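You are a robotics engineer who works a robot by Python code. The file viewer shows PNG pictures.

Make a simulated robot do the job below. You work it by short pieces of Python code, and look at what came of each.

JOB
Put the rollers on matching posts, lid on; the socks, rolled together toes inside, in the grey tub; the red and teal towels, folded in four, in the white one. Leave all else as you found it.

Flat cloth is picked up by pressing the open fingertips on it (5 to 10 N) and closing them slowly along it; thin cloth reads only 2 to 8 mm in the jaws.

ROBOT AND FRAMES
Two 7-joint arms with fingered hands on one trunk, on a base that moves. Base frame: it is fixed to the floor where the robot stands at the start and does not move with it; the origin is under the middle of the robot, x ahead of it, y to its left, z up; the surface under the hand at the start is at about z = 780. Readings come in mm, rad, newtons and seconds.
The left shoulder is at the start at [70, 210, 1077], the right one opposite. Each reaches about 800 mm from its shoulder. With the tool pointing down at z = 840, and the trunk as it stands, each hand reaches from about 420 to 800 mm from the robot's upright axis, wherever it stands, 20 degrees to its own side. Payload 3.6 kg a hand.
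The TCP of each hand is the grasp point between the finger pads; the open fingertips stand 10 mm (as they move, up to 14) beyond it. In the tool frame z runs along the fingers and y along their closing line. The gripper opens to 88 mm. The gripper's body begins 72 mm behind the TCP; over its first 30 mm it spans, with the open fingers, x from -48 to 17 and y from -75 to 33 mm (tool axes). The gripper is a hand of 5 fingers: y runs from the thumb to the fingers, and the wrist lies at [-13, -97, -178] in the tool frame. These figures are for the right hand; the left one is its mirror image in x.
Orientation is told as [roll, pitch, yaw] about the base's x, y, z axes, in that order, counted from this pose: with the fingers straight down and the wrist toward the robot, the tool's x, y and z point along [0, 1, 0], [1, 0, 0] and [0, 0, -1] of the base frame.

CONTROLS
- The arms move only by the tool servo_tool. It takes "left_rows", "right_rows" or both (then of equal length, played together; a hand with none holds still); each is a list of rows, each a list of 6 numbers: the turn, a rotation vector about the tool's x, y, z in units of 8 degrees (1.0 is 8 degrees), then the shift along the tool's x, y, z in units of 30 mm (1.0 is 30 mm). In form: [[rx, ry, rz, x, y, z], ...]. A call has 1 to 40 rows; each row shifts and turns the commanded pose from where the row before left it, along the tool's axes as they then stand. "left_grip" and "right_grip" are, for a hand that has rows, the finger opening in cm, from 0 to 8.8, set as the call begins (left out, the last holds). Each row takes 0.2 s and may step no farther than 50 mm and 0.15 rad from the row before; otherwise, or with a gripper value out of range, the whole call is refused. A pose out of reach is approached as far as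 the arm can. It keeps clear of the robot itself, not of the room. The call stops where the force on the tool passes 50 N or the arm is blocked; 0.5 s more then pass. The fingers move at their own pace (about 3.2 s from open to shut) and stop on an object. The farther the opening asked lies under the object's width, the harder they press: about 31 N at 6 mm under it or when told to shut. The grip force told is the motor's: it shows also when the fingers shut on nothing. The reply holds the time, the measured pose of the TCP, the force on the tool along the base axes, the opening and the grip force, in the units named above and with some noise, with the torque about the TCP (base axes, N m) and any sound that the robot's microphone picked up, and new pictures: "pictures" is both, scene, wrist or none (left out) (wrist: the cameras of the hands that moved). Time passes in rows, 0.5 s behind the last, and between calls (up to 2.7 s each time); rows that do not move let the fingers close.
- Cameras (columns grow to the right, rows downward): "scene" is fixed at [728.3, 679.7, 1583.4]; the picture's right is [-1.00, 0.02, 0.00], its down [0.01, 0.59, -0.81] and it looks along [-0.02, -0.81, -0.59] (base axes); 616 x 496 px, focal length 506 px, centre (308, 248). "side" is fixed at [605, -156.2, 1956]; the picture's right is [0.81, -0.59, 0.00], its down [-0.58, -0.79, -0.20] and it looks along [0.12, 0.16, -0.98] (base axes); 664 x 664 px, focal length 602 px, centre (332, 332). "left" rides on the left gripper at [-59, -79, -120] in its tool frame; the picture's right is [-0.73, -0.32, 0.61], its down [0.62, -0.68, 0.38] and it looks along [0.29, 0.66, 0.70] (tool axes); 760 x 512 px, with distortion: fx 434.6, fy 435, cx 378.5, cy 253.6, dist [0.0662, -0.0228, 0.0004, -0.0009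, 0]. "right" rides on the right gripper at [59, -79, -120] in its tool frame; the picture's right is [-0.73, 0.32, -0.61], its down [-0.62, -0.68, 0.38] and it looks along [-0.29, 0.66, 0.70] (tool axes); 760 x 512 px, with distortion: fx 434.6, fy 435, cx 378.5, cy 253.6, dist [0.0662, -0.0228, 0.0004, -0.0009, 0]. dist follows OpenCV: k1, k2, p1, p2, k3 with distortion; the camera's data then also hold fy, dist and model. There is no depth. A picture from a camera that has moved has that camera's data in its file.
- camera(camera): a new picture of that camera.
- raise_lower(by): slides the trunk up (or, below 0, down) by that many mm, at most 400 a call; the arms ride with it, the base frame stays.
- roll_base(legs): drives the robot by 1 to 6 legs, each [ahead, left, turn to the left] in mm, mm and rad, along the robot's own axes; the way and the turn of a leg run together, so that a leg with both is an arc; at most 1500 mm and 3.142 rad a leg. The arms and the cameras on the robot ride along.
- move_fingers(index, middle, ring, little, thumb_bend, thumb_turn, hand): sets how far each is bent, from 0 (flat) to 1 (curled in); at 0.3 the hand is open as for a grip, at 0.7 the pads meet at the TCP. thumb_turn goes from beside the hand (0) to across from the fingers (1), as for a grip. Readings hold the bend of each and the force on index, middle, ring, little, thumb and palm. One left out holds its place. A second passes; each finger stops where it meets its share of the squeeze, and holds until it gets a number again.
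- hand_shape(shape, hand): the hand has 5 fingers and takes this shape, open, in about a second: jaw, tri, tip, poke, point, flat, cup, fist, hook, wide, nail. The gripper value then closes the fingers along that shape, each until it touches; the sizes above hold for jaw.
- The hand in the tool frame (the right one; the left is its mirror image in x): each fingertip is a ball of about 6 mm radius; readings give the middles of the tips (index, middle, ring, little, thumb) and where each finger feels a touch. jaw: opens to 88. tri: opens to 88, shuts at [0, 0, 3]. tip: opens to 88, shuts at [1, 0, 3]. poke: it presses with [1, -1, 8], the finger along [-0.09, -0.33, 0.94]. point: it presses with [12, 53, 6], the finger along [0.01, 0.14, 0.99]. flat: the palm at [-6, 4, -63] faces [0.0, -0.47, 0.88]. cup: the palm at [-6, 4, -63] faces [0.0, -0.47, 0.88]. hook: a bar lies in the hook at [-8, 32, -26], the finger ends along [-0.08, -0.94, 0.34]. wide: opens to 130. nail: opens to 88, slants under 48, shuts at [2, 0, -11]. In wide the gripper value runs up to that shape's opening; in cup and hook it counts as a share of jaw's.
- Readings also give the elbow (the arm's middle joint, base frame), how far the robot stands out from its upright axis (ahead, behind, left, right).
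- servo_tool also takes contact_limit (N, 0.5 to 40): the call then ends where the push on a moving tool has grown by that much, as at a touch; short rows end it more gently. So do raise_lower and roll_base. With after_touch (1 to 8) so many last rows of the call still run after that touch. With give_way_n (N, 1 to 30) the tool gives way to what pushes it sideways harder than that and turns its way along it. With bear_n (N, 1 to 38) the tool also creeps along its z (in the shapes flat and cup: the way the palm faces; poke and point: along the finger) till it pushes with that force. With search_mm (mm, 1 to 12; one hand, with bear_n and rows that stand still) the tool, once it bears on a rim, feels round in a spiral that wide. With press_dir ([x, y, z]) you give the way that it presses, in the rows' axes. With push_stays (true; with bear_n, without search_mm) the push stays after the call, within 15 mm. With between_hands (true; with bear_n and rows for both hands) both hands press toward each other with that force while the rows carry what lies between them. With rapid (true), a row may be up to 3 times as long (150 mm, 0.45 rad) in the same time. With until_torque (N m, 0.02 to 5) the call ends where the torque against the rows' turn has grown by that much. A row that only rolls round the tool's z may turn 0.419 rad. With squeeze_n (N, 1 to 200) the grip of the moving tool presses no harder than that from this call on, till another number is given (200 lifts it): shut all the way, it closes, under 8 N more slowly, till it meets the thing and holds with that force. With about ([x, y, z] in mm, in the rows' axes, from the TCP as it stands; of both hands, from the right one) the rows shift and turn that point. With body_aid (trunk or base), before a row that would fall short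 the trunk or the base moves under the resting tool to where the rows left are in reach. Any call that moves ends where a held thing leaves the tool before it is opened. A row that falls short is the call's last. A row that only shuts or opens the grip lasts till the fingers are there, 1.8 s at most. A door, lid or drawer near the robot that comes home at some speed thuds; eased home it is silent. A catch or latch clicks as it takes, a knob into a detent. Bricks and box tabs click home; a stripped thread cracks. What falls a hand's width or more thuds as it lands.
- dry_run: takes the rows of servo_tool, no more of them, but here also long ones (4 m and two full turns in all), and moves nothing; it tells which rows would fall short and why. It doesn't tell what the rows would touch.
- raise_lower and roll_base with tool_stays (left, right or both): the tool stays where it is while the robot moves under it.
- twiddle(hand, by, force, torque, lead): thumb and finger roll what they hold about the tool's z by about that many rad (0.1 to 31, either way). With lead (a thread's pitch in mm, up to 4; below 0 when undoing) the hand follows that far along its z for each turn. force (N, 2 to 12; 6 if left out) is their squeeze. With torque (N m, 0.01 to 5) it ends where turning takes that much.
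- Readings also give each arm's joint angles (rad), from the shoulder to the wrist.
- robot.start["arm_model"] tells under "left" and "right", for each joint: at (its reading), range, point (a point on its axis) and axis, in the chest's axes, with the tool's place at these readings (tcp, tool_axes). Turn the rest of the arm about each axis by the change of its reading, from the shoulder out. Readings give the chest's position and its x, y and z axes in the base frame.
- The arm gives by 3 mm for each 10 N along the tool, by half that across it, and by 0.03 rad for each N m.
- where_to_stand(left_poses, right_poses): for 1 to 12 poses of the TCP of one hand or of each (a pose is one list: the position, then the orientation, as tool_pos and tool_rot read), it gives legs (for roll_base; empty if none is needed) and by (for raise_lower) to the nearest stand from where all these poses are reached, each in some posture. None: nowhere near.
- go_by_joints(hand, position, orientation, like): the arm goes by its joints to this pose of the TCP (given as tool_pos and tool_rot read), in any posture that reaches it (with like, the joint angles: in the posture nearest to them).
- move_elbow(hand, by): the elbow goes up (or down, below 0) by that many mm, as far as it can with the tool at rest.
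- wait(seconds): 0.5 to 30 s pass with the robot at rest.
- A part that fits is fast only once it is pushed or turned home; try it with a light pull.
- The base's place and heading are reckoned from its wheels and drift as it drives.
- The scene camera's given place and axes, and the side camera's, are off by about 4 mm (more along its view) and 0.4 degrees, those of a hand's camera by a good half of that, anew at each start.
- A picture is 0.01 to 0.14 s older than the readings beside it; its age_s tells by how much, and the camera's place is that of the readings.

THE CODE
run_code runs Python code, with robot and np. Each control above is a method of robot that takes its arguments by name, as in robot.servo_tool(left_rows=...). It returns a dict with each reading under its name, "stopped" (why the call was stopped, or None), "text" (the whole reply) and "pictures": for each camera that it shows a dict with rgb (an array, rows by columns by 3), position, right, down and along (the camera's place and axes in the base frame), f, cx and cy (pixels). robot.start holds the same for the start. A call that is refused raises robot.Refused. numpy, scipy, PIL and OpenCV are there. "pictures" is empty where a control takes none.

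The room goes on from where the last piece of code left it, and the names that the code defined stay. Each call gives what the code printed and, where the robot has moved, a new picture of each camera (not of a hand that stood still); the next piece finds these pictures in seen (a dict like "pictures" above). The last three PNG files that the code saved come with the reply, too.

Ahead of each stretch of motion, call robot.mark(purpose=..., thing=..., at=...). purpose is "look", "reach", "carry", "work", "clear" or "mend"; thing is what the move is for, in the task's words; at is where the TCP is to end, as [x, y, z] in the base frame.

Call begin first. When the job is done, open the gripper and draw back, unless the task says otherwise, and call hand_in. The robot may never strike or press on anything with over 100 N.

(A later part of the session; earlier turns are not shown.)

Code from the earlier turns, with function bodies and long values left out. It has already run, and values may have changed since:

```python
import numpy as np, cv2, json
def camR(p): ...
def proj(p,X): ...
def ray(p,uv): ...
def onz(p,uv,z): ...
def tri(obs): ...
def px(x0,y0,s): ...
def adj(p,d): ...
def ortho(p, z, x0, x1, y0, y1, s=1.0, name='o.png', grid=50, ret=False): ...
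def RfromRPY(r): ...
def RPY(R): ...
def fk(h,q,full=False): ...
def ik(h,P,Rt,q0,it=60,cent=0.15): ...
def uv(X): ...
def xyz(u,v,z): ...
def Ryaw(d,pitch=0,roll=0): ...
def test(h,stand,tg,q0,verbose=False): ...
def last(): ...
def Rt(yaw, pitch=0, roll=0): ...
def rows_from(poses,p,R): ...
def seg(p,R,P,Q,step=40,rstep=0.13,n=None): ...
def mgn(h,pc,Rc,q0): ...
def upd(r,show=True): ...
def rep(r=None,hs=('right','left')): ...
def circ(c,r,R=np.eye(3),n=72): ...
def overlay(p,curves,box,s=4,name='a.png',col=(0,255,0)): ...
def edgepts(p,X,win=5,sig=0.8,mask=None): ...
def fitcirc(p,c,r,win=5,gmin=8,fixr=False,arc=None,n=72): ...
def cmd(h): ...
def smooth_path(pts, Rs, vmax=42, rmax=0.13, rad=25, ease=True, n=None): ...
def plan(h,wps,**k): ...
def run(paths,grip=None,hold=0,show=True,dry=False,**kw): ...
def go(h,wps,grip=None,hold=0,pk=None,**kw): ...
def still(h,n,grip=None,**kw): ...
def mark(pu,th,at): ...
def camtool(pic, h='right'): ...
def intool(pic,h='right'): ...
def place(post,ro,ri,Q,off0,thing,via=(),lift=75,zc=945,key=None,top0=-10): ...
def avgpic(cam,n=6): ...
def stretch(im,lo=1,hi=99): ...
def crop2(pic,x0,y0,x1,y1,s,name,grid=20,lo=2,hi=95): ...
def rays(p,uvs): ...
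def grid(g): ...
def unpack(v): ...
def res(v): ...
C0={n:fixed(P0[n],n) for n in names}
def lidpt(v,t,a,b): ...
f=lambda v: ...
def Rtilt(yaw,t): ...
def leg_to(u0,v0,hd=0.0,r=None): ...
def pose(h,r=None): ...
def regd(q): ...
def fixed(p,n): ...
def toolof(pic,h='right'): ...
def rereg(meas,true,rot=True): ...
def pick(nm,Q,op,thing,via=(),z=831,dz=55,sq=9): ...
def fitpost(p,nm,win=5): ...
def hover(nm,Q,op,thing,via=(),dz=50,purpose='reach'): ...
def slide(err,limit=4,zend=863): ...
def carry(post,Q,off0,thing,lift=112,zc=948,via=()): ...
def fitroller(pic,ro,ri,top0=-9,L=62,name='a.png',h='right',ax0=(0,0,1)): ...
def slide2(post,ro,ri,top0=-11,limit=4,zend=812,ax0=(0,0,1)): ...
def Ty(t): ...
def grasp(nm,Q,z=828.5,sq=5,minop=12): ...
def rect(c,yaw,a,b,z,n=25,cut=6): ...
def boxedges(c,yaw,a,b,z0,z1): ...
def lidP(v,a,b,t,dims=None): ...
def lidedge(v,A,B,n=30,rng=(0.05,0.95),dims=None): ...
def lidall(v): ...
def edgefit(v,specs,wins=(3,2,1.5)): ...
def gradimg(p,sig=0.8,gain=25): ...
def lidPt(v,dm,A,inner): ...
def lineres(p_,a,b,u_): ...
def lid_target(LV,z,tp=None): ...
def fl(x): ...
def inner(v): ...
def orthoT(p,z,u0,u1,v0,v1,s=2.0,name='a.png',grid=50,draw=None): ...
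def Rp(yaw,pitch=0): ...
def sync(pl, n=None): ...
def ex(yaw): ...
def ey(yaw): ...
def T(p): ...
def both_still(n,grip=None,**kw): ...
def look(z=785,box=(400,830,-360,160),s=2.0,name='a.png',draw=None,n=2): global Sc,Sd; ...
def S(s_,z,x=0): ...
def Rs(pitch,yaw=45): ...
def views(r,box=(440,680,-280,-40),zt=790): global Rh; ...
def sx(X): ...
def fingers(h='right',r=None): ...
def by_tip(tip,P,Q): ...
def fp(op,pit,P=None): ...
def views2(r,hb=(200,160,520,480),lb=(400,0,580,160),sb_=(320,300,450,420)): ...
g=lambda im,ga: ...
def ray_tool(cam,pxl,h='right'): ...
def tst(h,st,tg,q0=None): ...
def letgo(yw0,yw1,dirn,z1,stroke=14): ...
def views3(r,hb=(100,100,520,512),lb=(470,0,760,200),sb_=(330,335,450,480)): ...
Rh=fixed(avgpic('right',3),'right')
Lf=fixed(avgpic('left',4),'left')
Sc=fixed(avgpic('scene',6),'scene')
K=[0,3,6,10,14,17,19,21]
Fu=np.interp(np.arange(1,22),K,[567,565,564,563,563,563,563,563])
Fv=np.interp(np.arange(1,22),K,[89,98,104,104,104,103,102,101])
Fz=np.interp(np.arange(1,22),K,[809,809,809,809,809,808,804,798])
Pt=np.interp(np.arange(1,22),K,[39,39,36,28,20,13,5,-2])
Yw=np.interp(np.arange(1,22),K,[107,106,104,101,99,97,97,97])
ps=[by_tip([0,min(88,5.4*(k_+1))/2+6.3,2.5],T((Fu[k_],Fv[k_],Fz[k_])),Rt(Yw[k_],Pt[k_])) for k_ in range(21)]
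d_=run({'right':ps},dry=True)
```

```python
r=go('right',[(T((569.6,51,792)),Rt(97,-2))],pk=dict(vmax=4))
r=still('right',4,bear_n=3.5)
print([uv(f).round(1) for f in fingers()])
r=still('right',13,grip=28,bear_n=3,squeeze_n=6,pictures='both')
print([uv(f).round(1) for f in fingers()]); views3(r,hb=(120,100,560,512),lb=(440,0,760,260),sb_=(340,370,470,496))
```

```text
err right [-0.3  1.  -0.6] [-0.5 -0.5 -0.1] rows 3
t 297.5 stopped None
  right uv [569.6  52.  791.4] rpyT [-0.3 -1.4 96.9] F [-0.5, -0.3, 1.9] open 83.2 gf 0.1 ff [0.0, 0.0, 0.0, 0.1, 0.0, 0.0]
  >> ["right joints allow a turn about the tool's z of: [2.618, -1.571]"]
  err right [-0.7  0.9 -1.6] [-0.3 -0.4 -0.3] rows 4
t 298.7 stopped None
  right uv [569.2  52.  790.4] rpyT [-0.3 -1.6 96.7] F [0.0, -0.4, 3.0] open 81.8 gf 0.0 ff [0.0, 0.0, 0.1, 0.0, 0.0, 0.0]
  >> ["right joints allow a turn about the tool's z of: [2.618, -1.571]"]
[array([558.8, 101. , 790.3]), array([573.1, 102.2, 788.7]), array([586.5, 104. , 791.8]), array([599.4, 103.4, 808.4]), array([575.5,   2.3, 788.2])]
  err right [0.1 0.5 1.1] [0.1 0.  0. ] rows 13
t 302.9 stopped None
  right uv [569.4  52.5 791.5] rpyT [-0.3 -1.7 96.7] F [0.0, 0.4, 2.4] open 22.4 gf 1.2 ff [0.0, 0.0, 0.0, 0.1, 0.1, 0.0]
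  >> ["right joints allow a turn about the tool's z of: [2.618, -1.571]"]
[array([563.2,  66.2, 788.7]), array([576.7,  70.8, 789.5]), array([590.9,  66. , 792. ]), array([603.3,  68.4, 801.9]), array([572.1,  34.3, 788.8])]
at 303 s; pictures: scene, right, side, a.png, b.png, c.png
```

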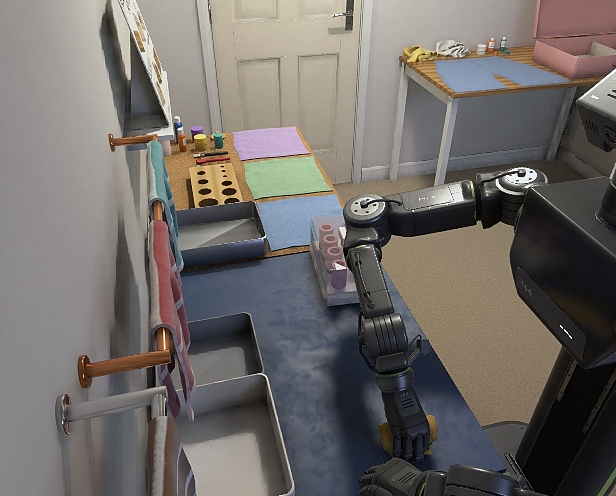

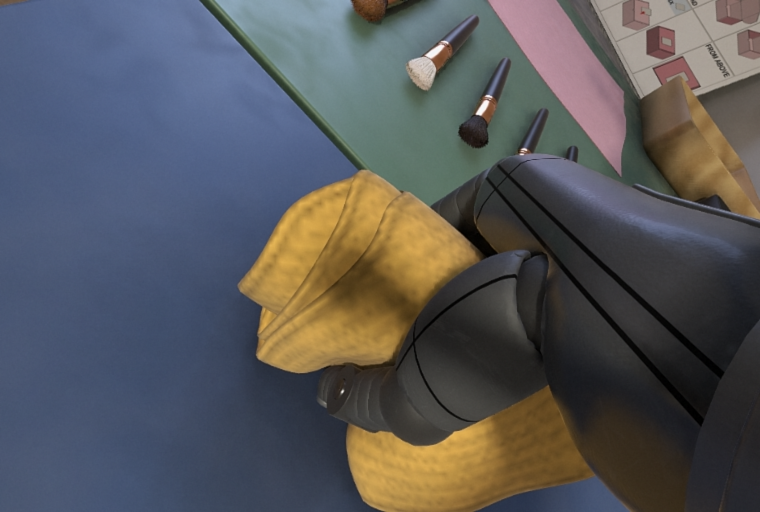

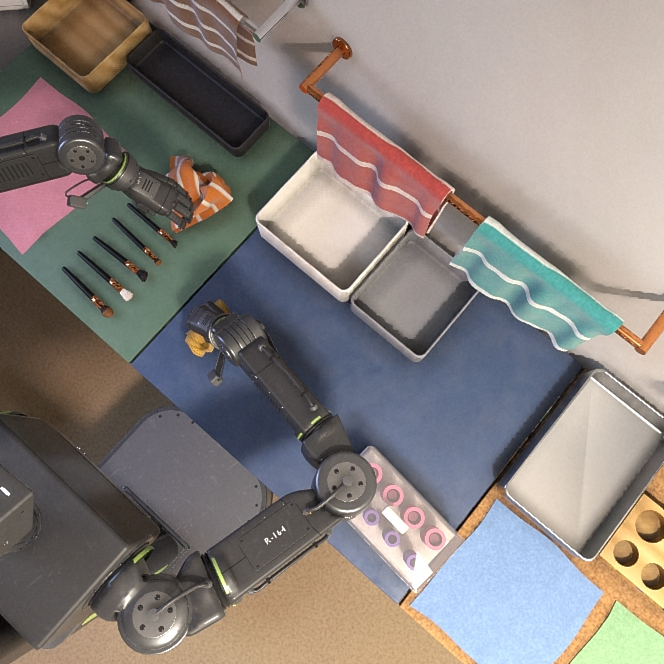

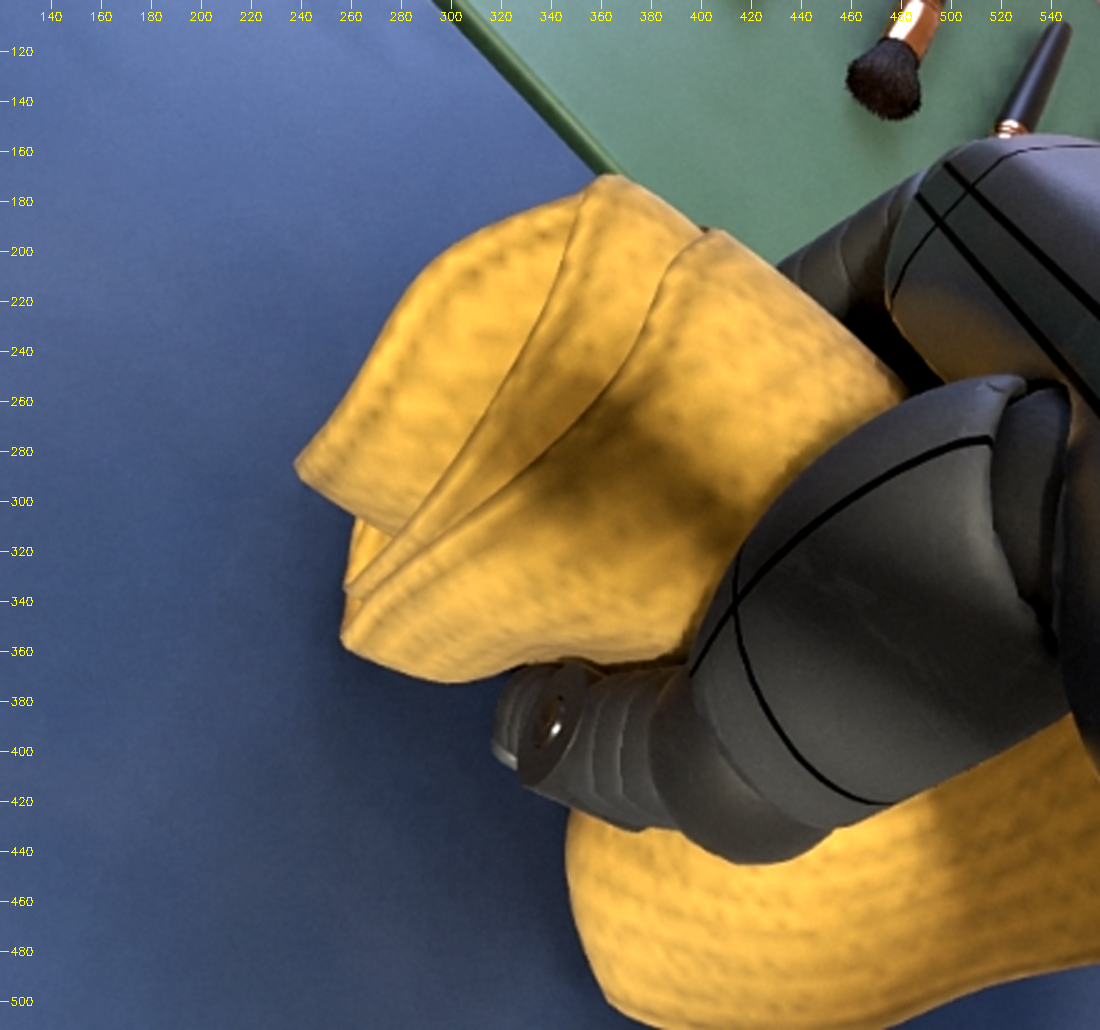

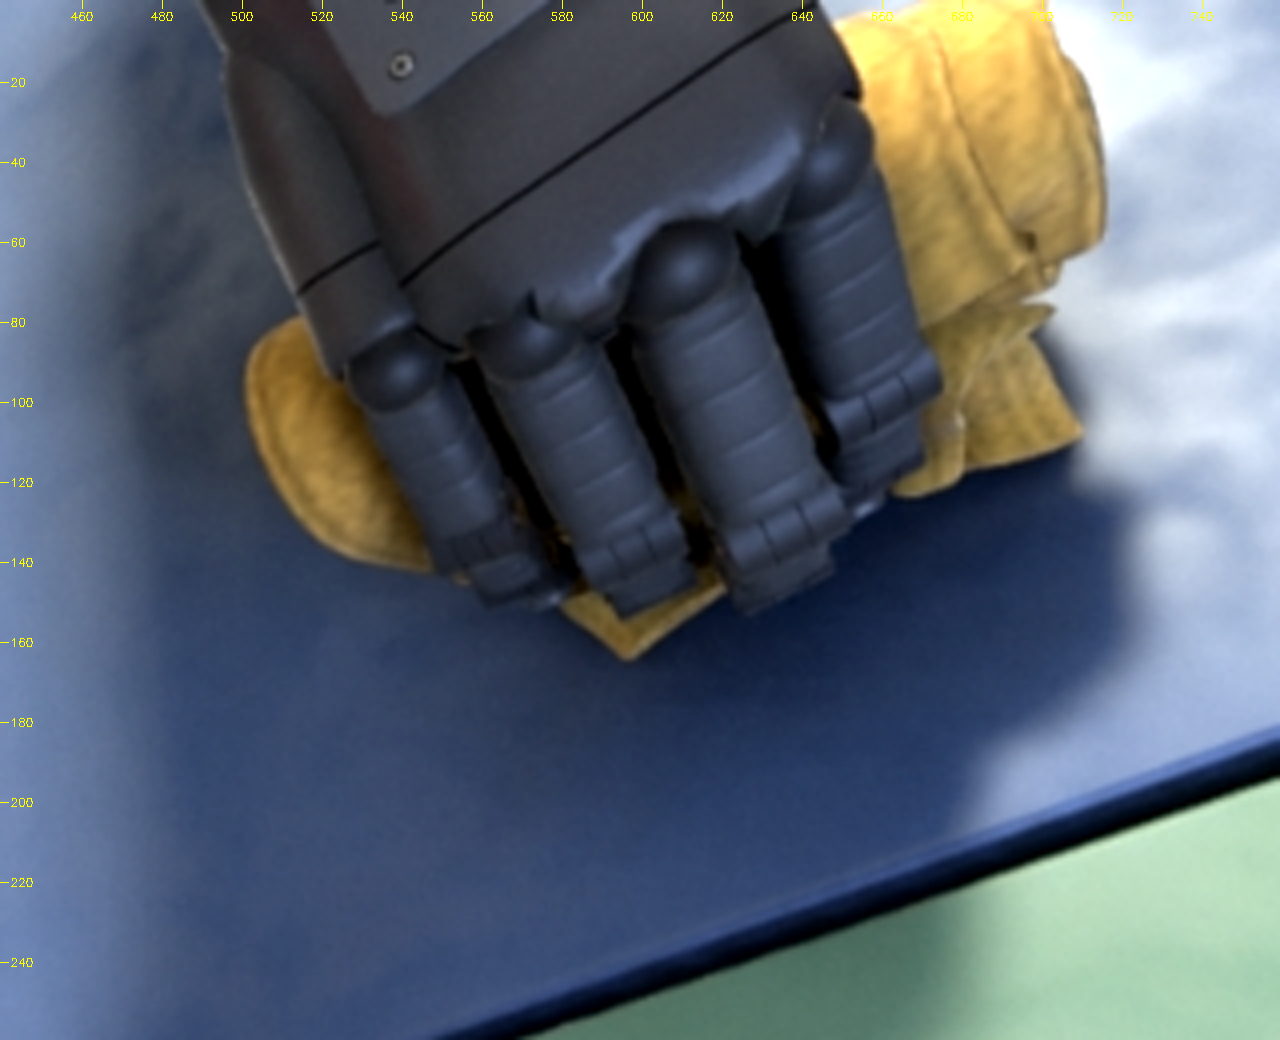

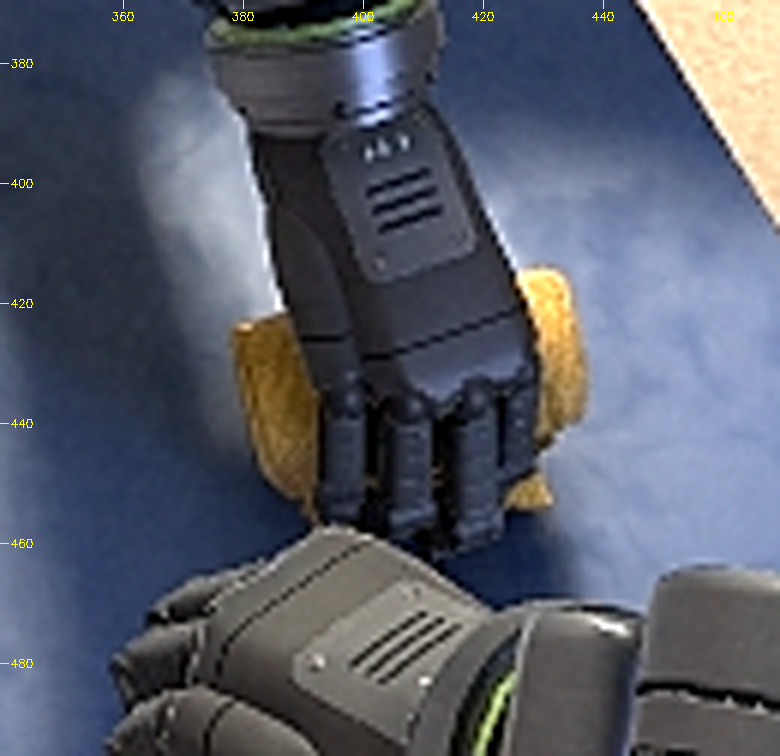

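```python
ps=plan('right',[(T((570,50,835)),Rt(95,-2)),(T((640,-40,905)),Rt(70,-6)),(T((820,-195,905)),Rt(25,-14)),(T((872,-212,862)),Rt(14,-10))],vmax=26,rmax=0.13)
d_=run({'right':ps},dry=True); print(len(ps),d_[:100])
if d_.startswith('every'):
    mark('carry','the sock roll to the grey tub',T((878,-212,795)))
    r=run({'right':ps},pictures='both')
    print([uv(f).round(1) for f in fingers()])
    crop2(r['pictures']['scene'],150,270,330,420,6,'a.png',20,1,99)
    L_=robot.camera(camera='left')['pictures']['left']; crop2(L_,150,0,450,200,3.5,'b.png',20,1,99)
```

```text
20 every row is in reach
right fingertips at the last pose, as now bent (base frame): [[914.0, 5.0, 859
  err right [ 1.3 -0.3 -2.2] [0.1 0.4 0.4] rows 20
t 307.5 stopped None
  right uv [ 873.2 -212.6  859.8] rpyT [ 0.2 -9.7 14.4] F [-0.9, -0.1, -0.1] open 22.1 gf 0.9 ff [0.0, 0.0, 0.0, 0.0, 0.1, 0.1]
  >> ["right joints allow a turn about the tool's z of: [1.571, -1.047]"]
[array([ 886.2, -204.6,  859.1]), array([ 892.4, -217.3,  860.1]), array([ 889.3, -232.2,  861.6]), array([ 892.1, -244.5,  871.5]), array([ 856.1, -217.6,  854.5])]
at 309 s; pictures: scene, right, side, a.png, b.png
```

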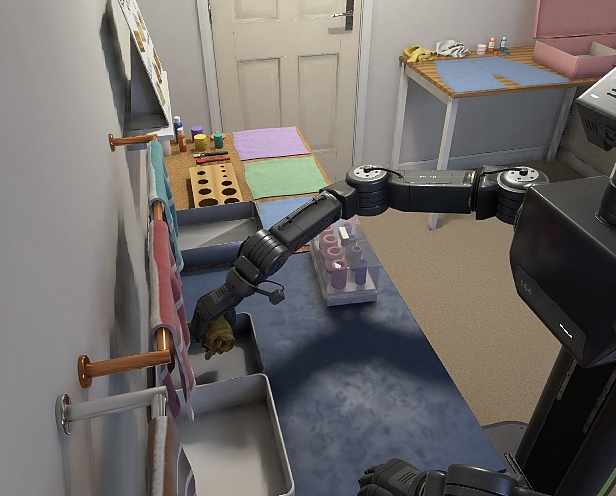

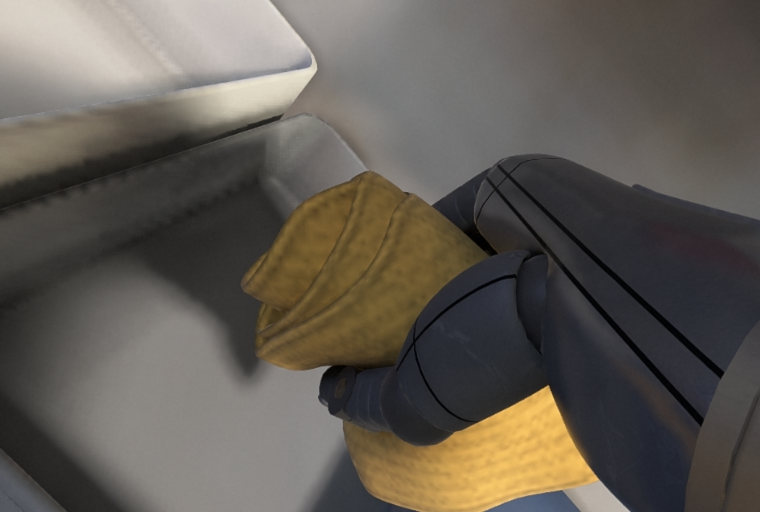

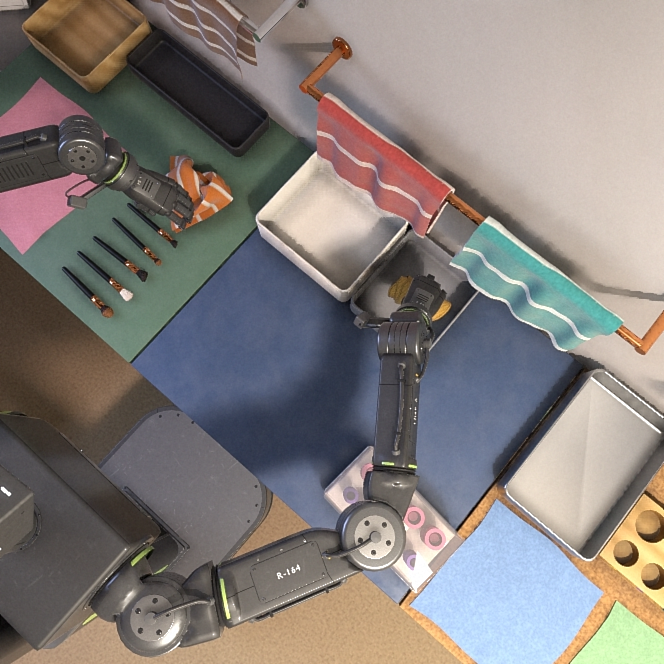

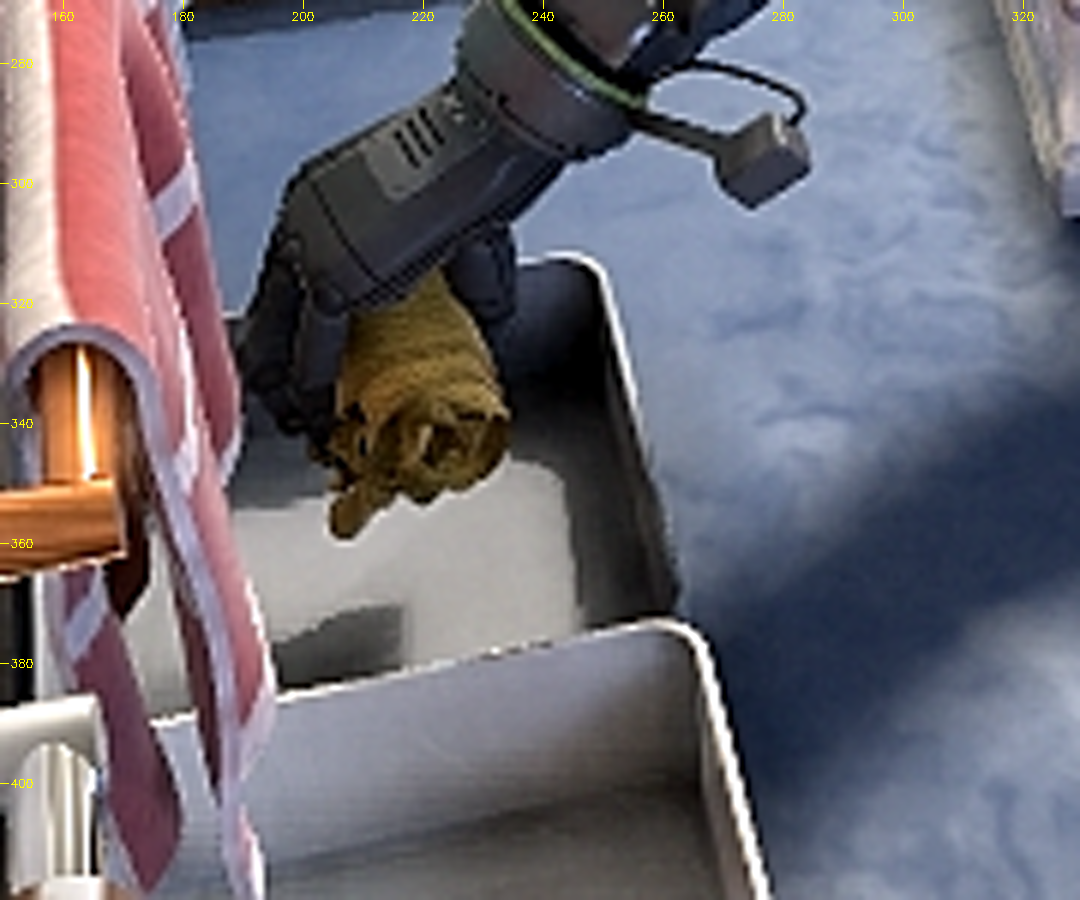

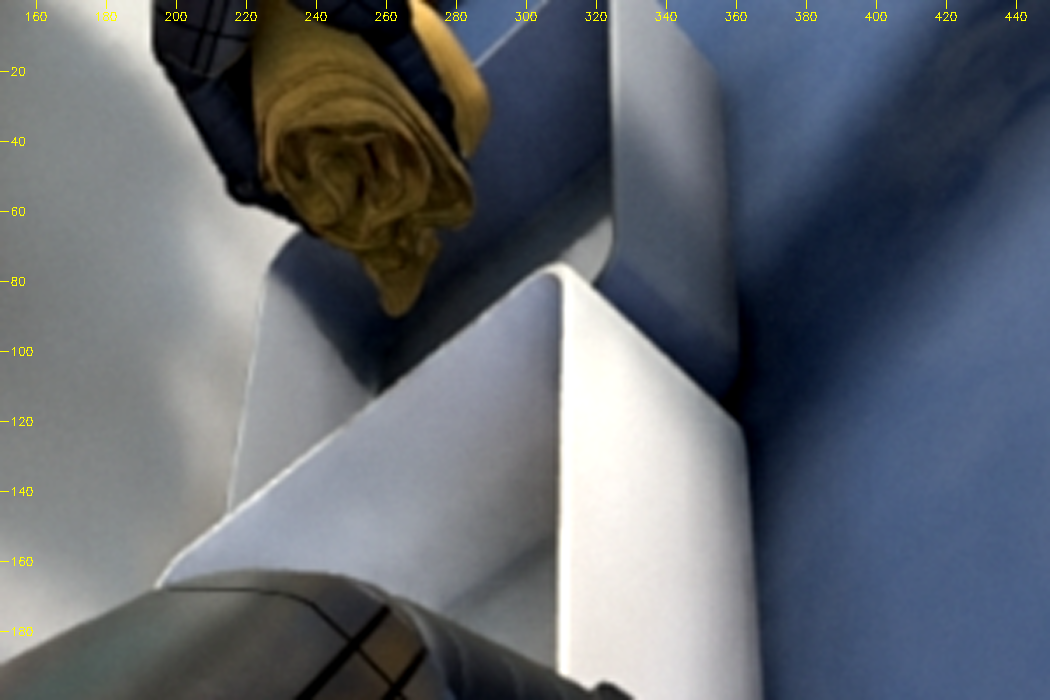

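```python
r=go('right',[(T((888,-210,824)),Rt(12,-3)),(T((876,-213,798)),Rt(10,0))],pk=dict(vmax=9,rad=14))
print([uv(f).round(1) for f in fingers()])
mark('clear','the sock roll in the grey tub',T((860,-213,890)))
r=still('right',10,grip=80,pictures='both')
print([uv(f).round(1) for f in fingers()])
crop2(r['pictures']['scene'],150,270,330,420,6,'a.png',20,1,99)
```

```text
err right [ 1.9  0.6 -1. ] [-0.1 -0.2  0.2] rows 9
t 314.3 stopped None
  right uv [ 878.  -212.9  797. ] rpyT [-0.2 -0.1 10.2] F [0.5, 0.1, 2.2] open 22.1 gf 0.4 ff [0.1, 0.1, 0.0, 0.0, 0.0, 0.0]
  >> ["right joints allow a turn about the tool's z of: [1.047, -0.524]"]
[array([ 891.3, -205.3,  794.4]), array([ 896.7, -219.1,  794.5]), array([ 892.8, -233.6,  797.2]), array([ 896.3, -245.7,  807. ]), array([ 860. , -216.7,  794.8])]
  err right [ 1.5  0.3 -1.6] [-0.2  0.1  0.2] rows 10
t 316.9 stopped None
  right uv [ 877.6 -213.1  796.4] rpyT [-0.1  0.1 10.2] F [0.0, 0.4, 2.4] open 78.2 gf 0.0 ff [0.0, 0.1, 0.0, 0.1, 0.0, 0.0]
  >> ["right joints allow a turn about the tool's z of: [1.047, -0.524]"]
[array([ 921.6, -201.1,  793.8]), array([ 923.6, -213.8,  793.3]), array([ 926.8, -227.9,  796.5]), array([ 927.9, -240.7,  810.3]), array([ 831.5, -221.9,  794.6])]
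at 317 s; pictures: scene, right, side, a.png
```

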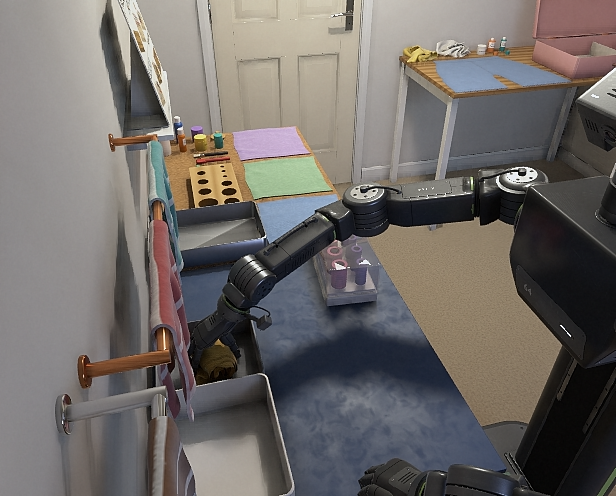

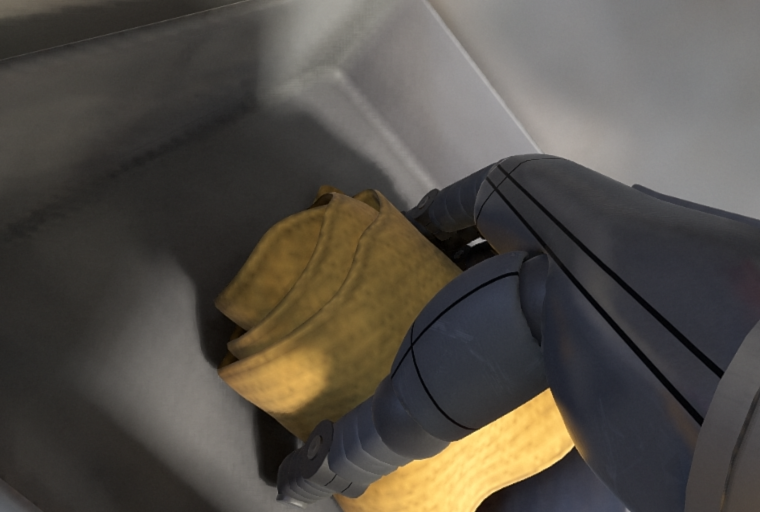

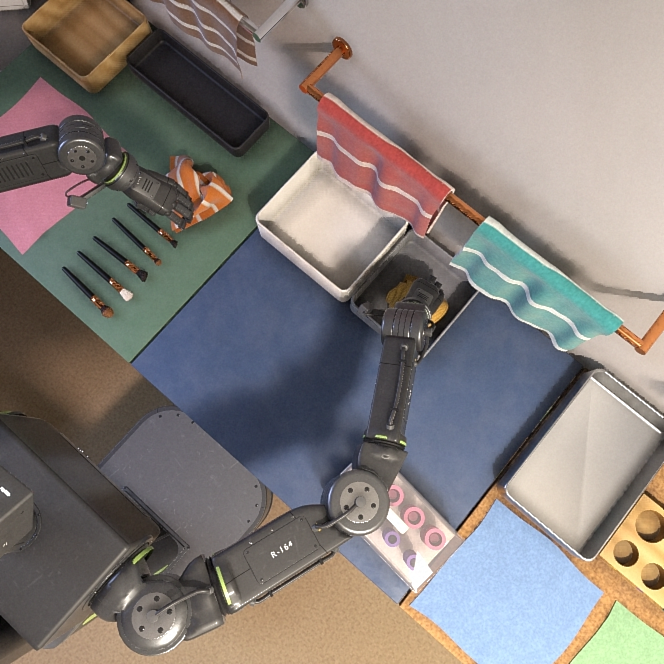

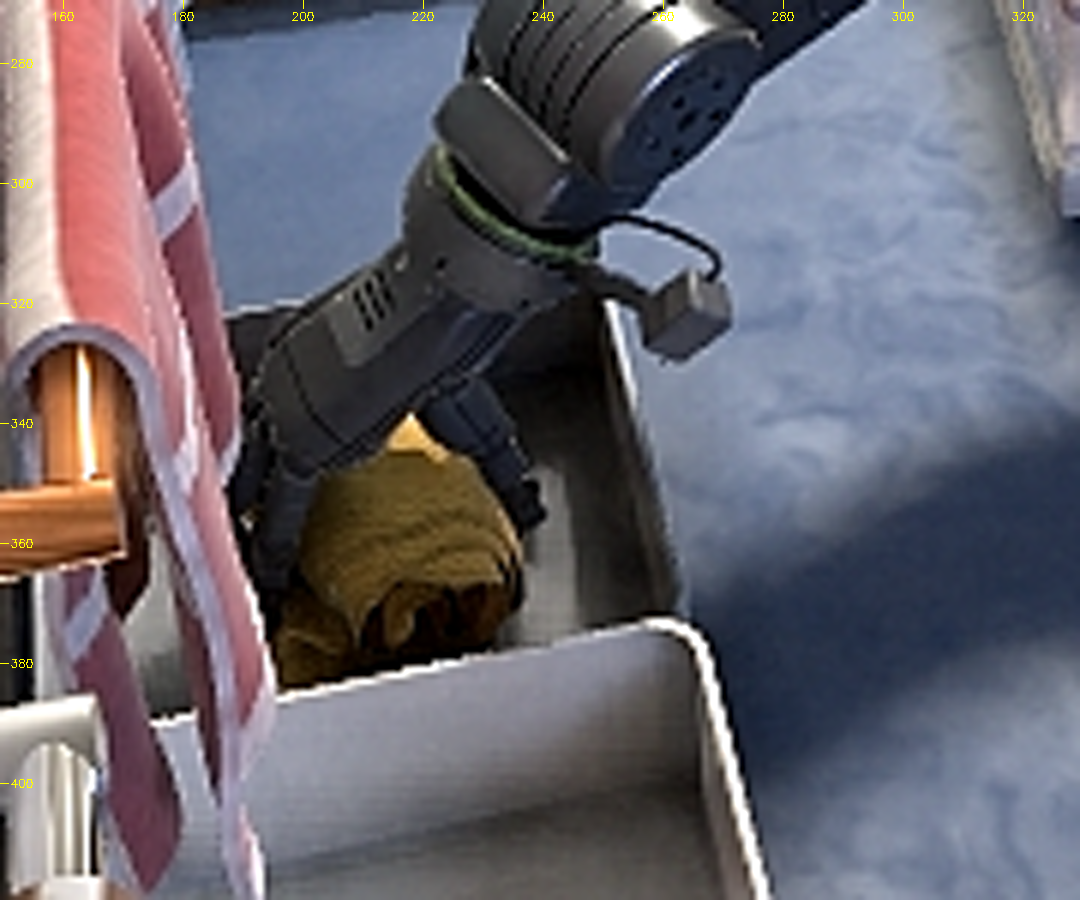

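```python
mark('clear','the sock roll in the grey tub',T((760,-185,960)))
r=go('right',[(T((877,-213,868)),Rt(10,-2)),(T((800,-200,915)),Rt(6,-14)),(T((760,-185,960)),Rt(4,-22))],pk=dict(vmax=20,rmax=0.12,rad=20),pictures='both')
_=look(800,(740,1020,-330,140),2.5,'a.png',n=5)
Sc=avgpic('scene',6); crop2(Sc,150,290,290,400,7,'b.png',20,1,99)
```

```text
  err right [ 1.5  0.3 -2.3] [-0.3  0.3  0.1] rows 13
t 320.2 stopped None
  right uv [ 761.5 -185.1  957.7] rpyT [ -0.2 -21.6   4.2] F [-1.0, -0.5, 0.2] open 78.5 gf 0.0 ff [0.0, 0.0, 0.1, 0.1, 0.0, 0.1]
  >> ["right joints allow a turn about the tool's z of: [2.094, -2.618]"]
at 320 s; pictures: scene, right, side, a.png, b.png
```

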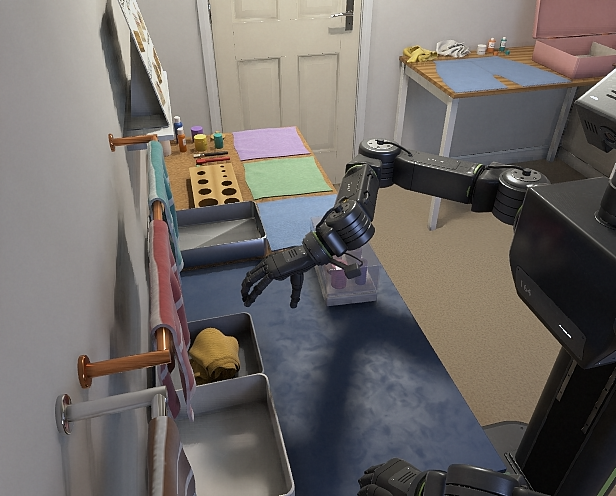

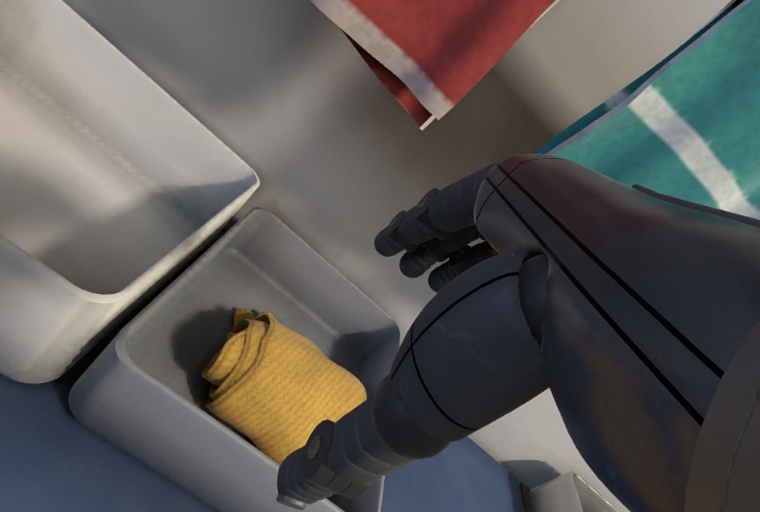

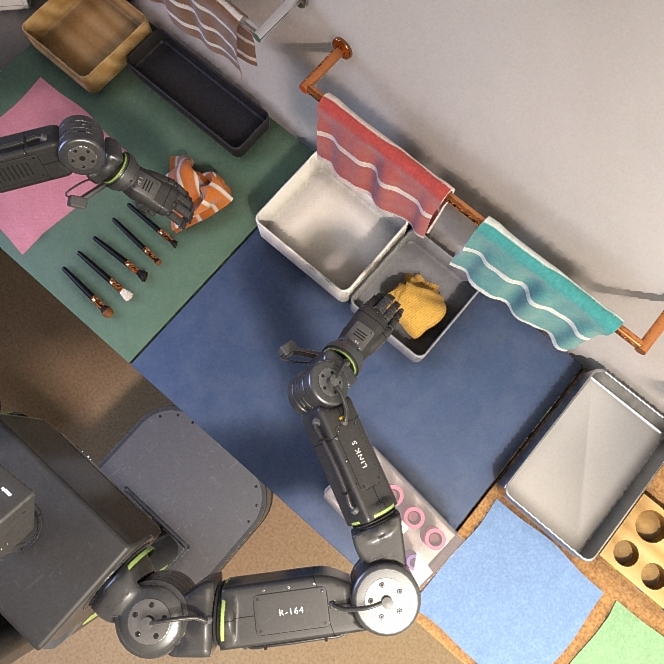

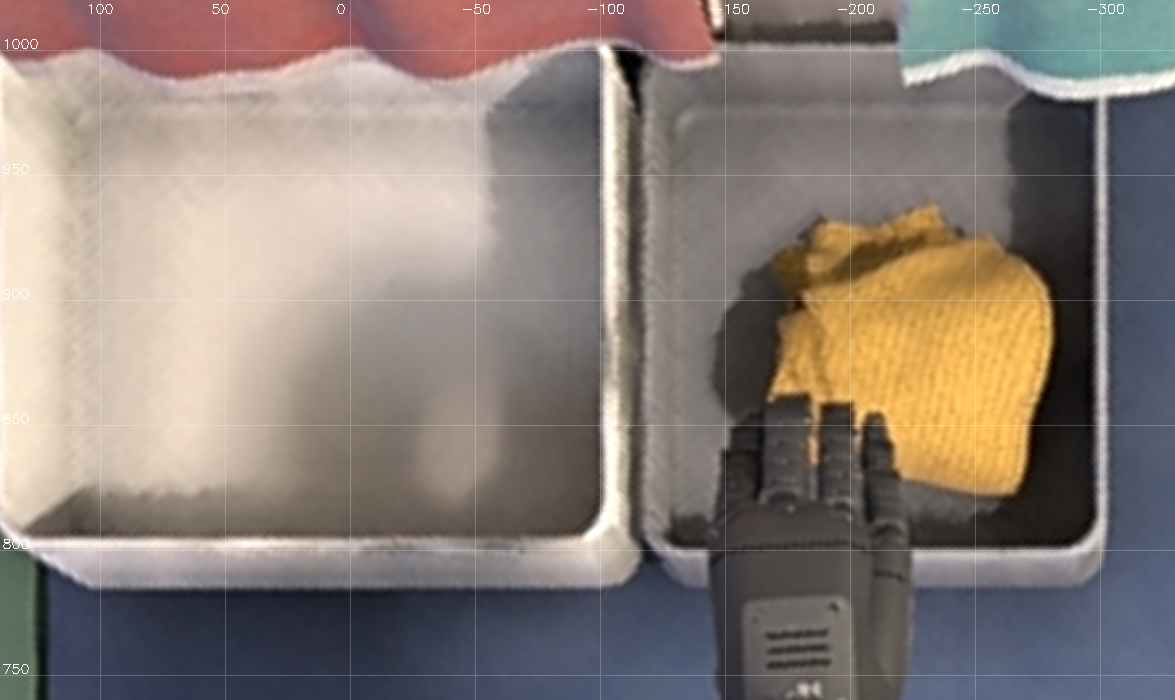

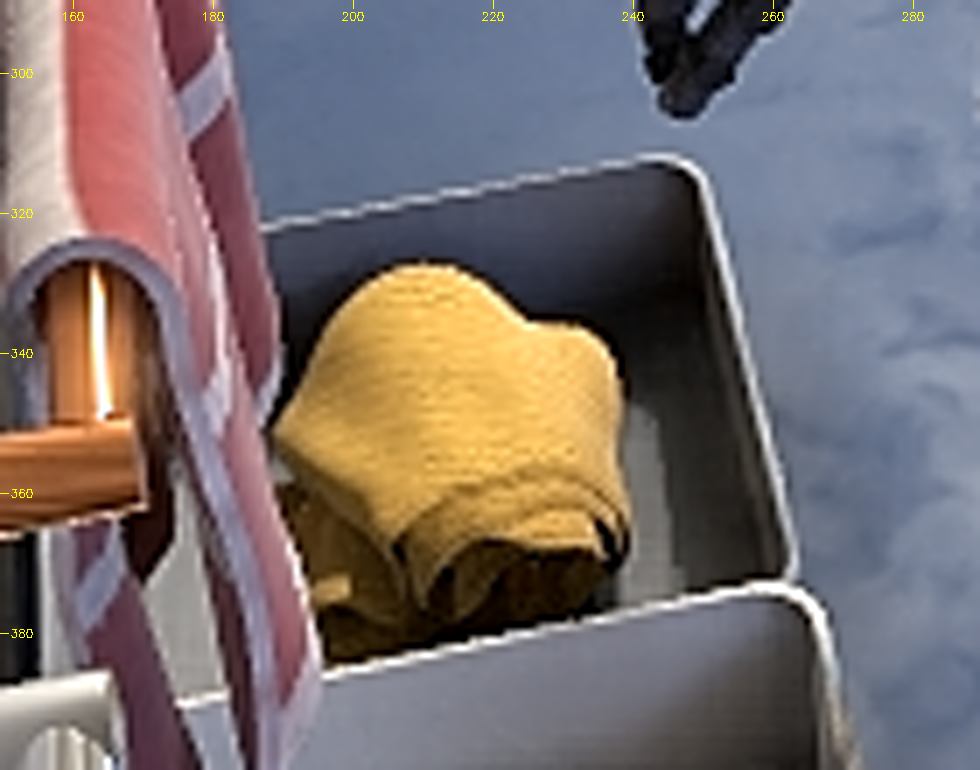

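```python
RT1=fixed(avgpic('right',6),'right'); ScT=fixed(avgpic('scene',12),'scene'); SdT=fixed(avgpic('side',10),'side'); LT2=fixed(avgpic('left',6),'left')
crop2(ScT,100,125,215,430,4.5,'a.png',20,1,99)
crop2(SdT,295,75,645,365,3.5,'b.png',20,1,99)
im1=RT1['rgb'][0:200,300:760]; im2=LT2['rgb'][0:220,0:150]
crop2(LT2,0,0,160,230,4.5,'c.png',20,1,99)
```

```text
at 320 s; pictures: a.png, b.png, c.png
```

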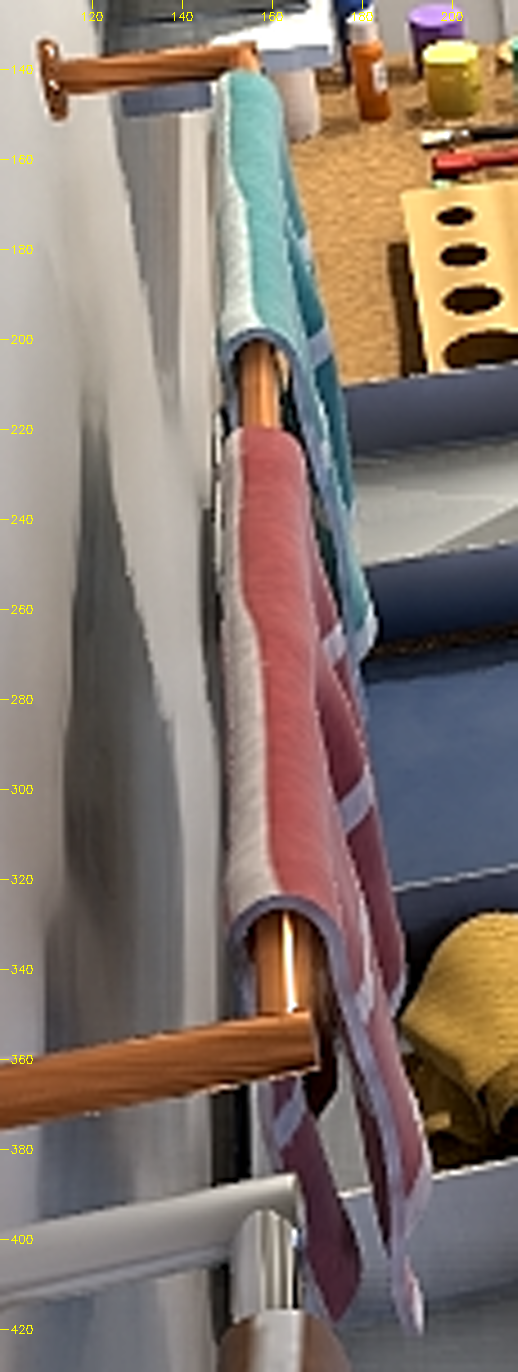

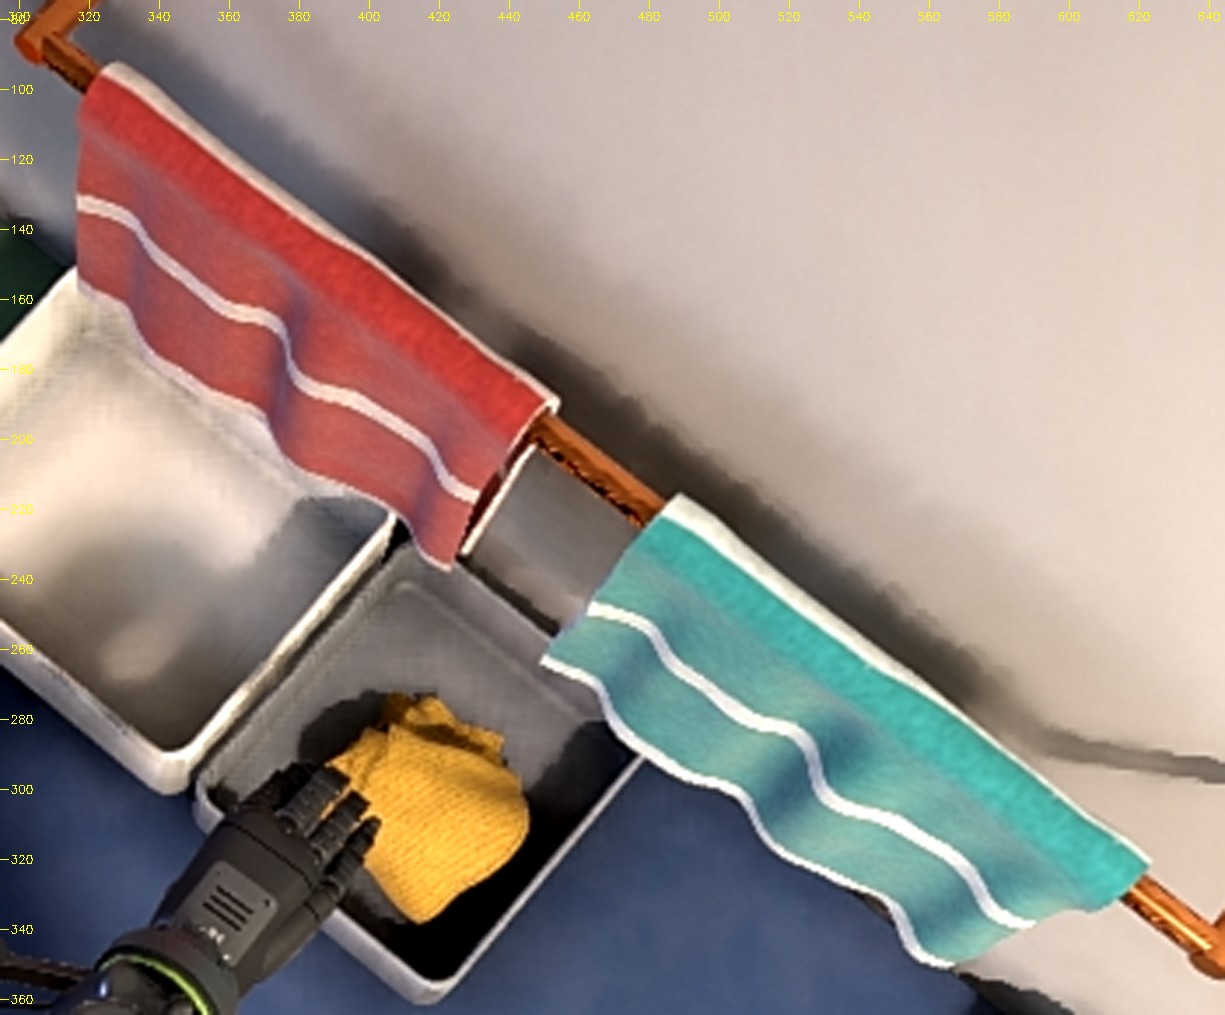

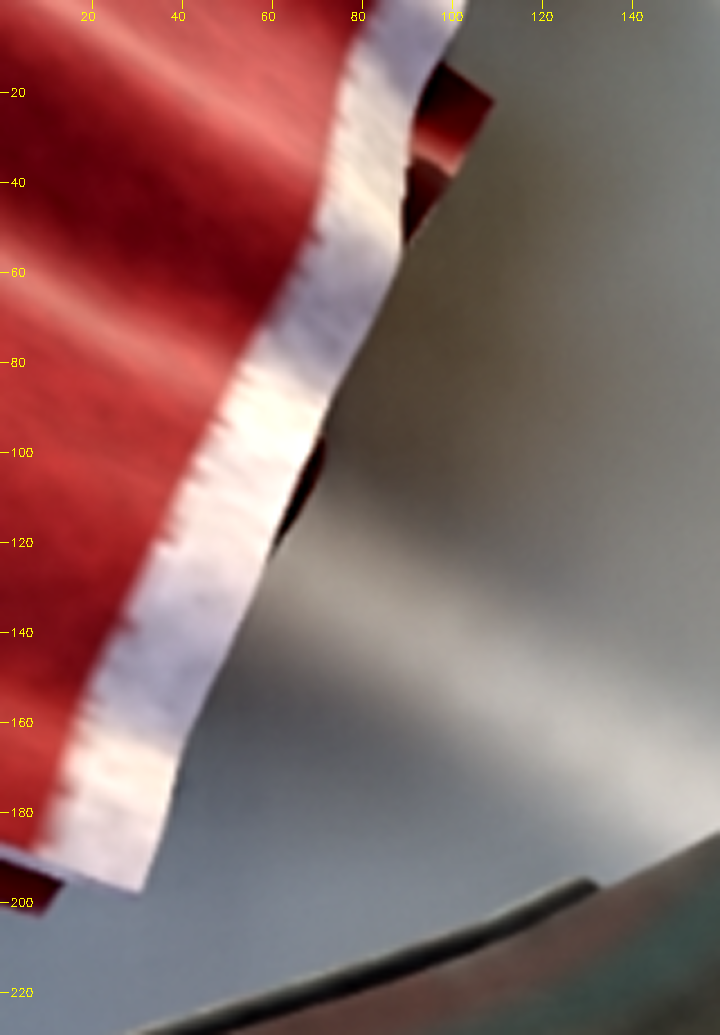

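```python
crop2(RT1,290,0,760,220,2.8,'a.png',20,1,99)
crop2(C0['left'],250,0,560,240,3.5,'b.png',20,1,99)
crop2(C0['right'],180,0,460,100,4,'c.png',20,1,99)
```

```text
at 320 s; pictures: a.png, b.png, c.png
```

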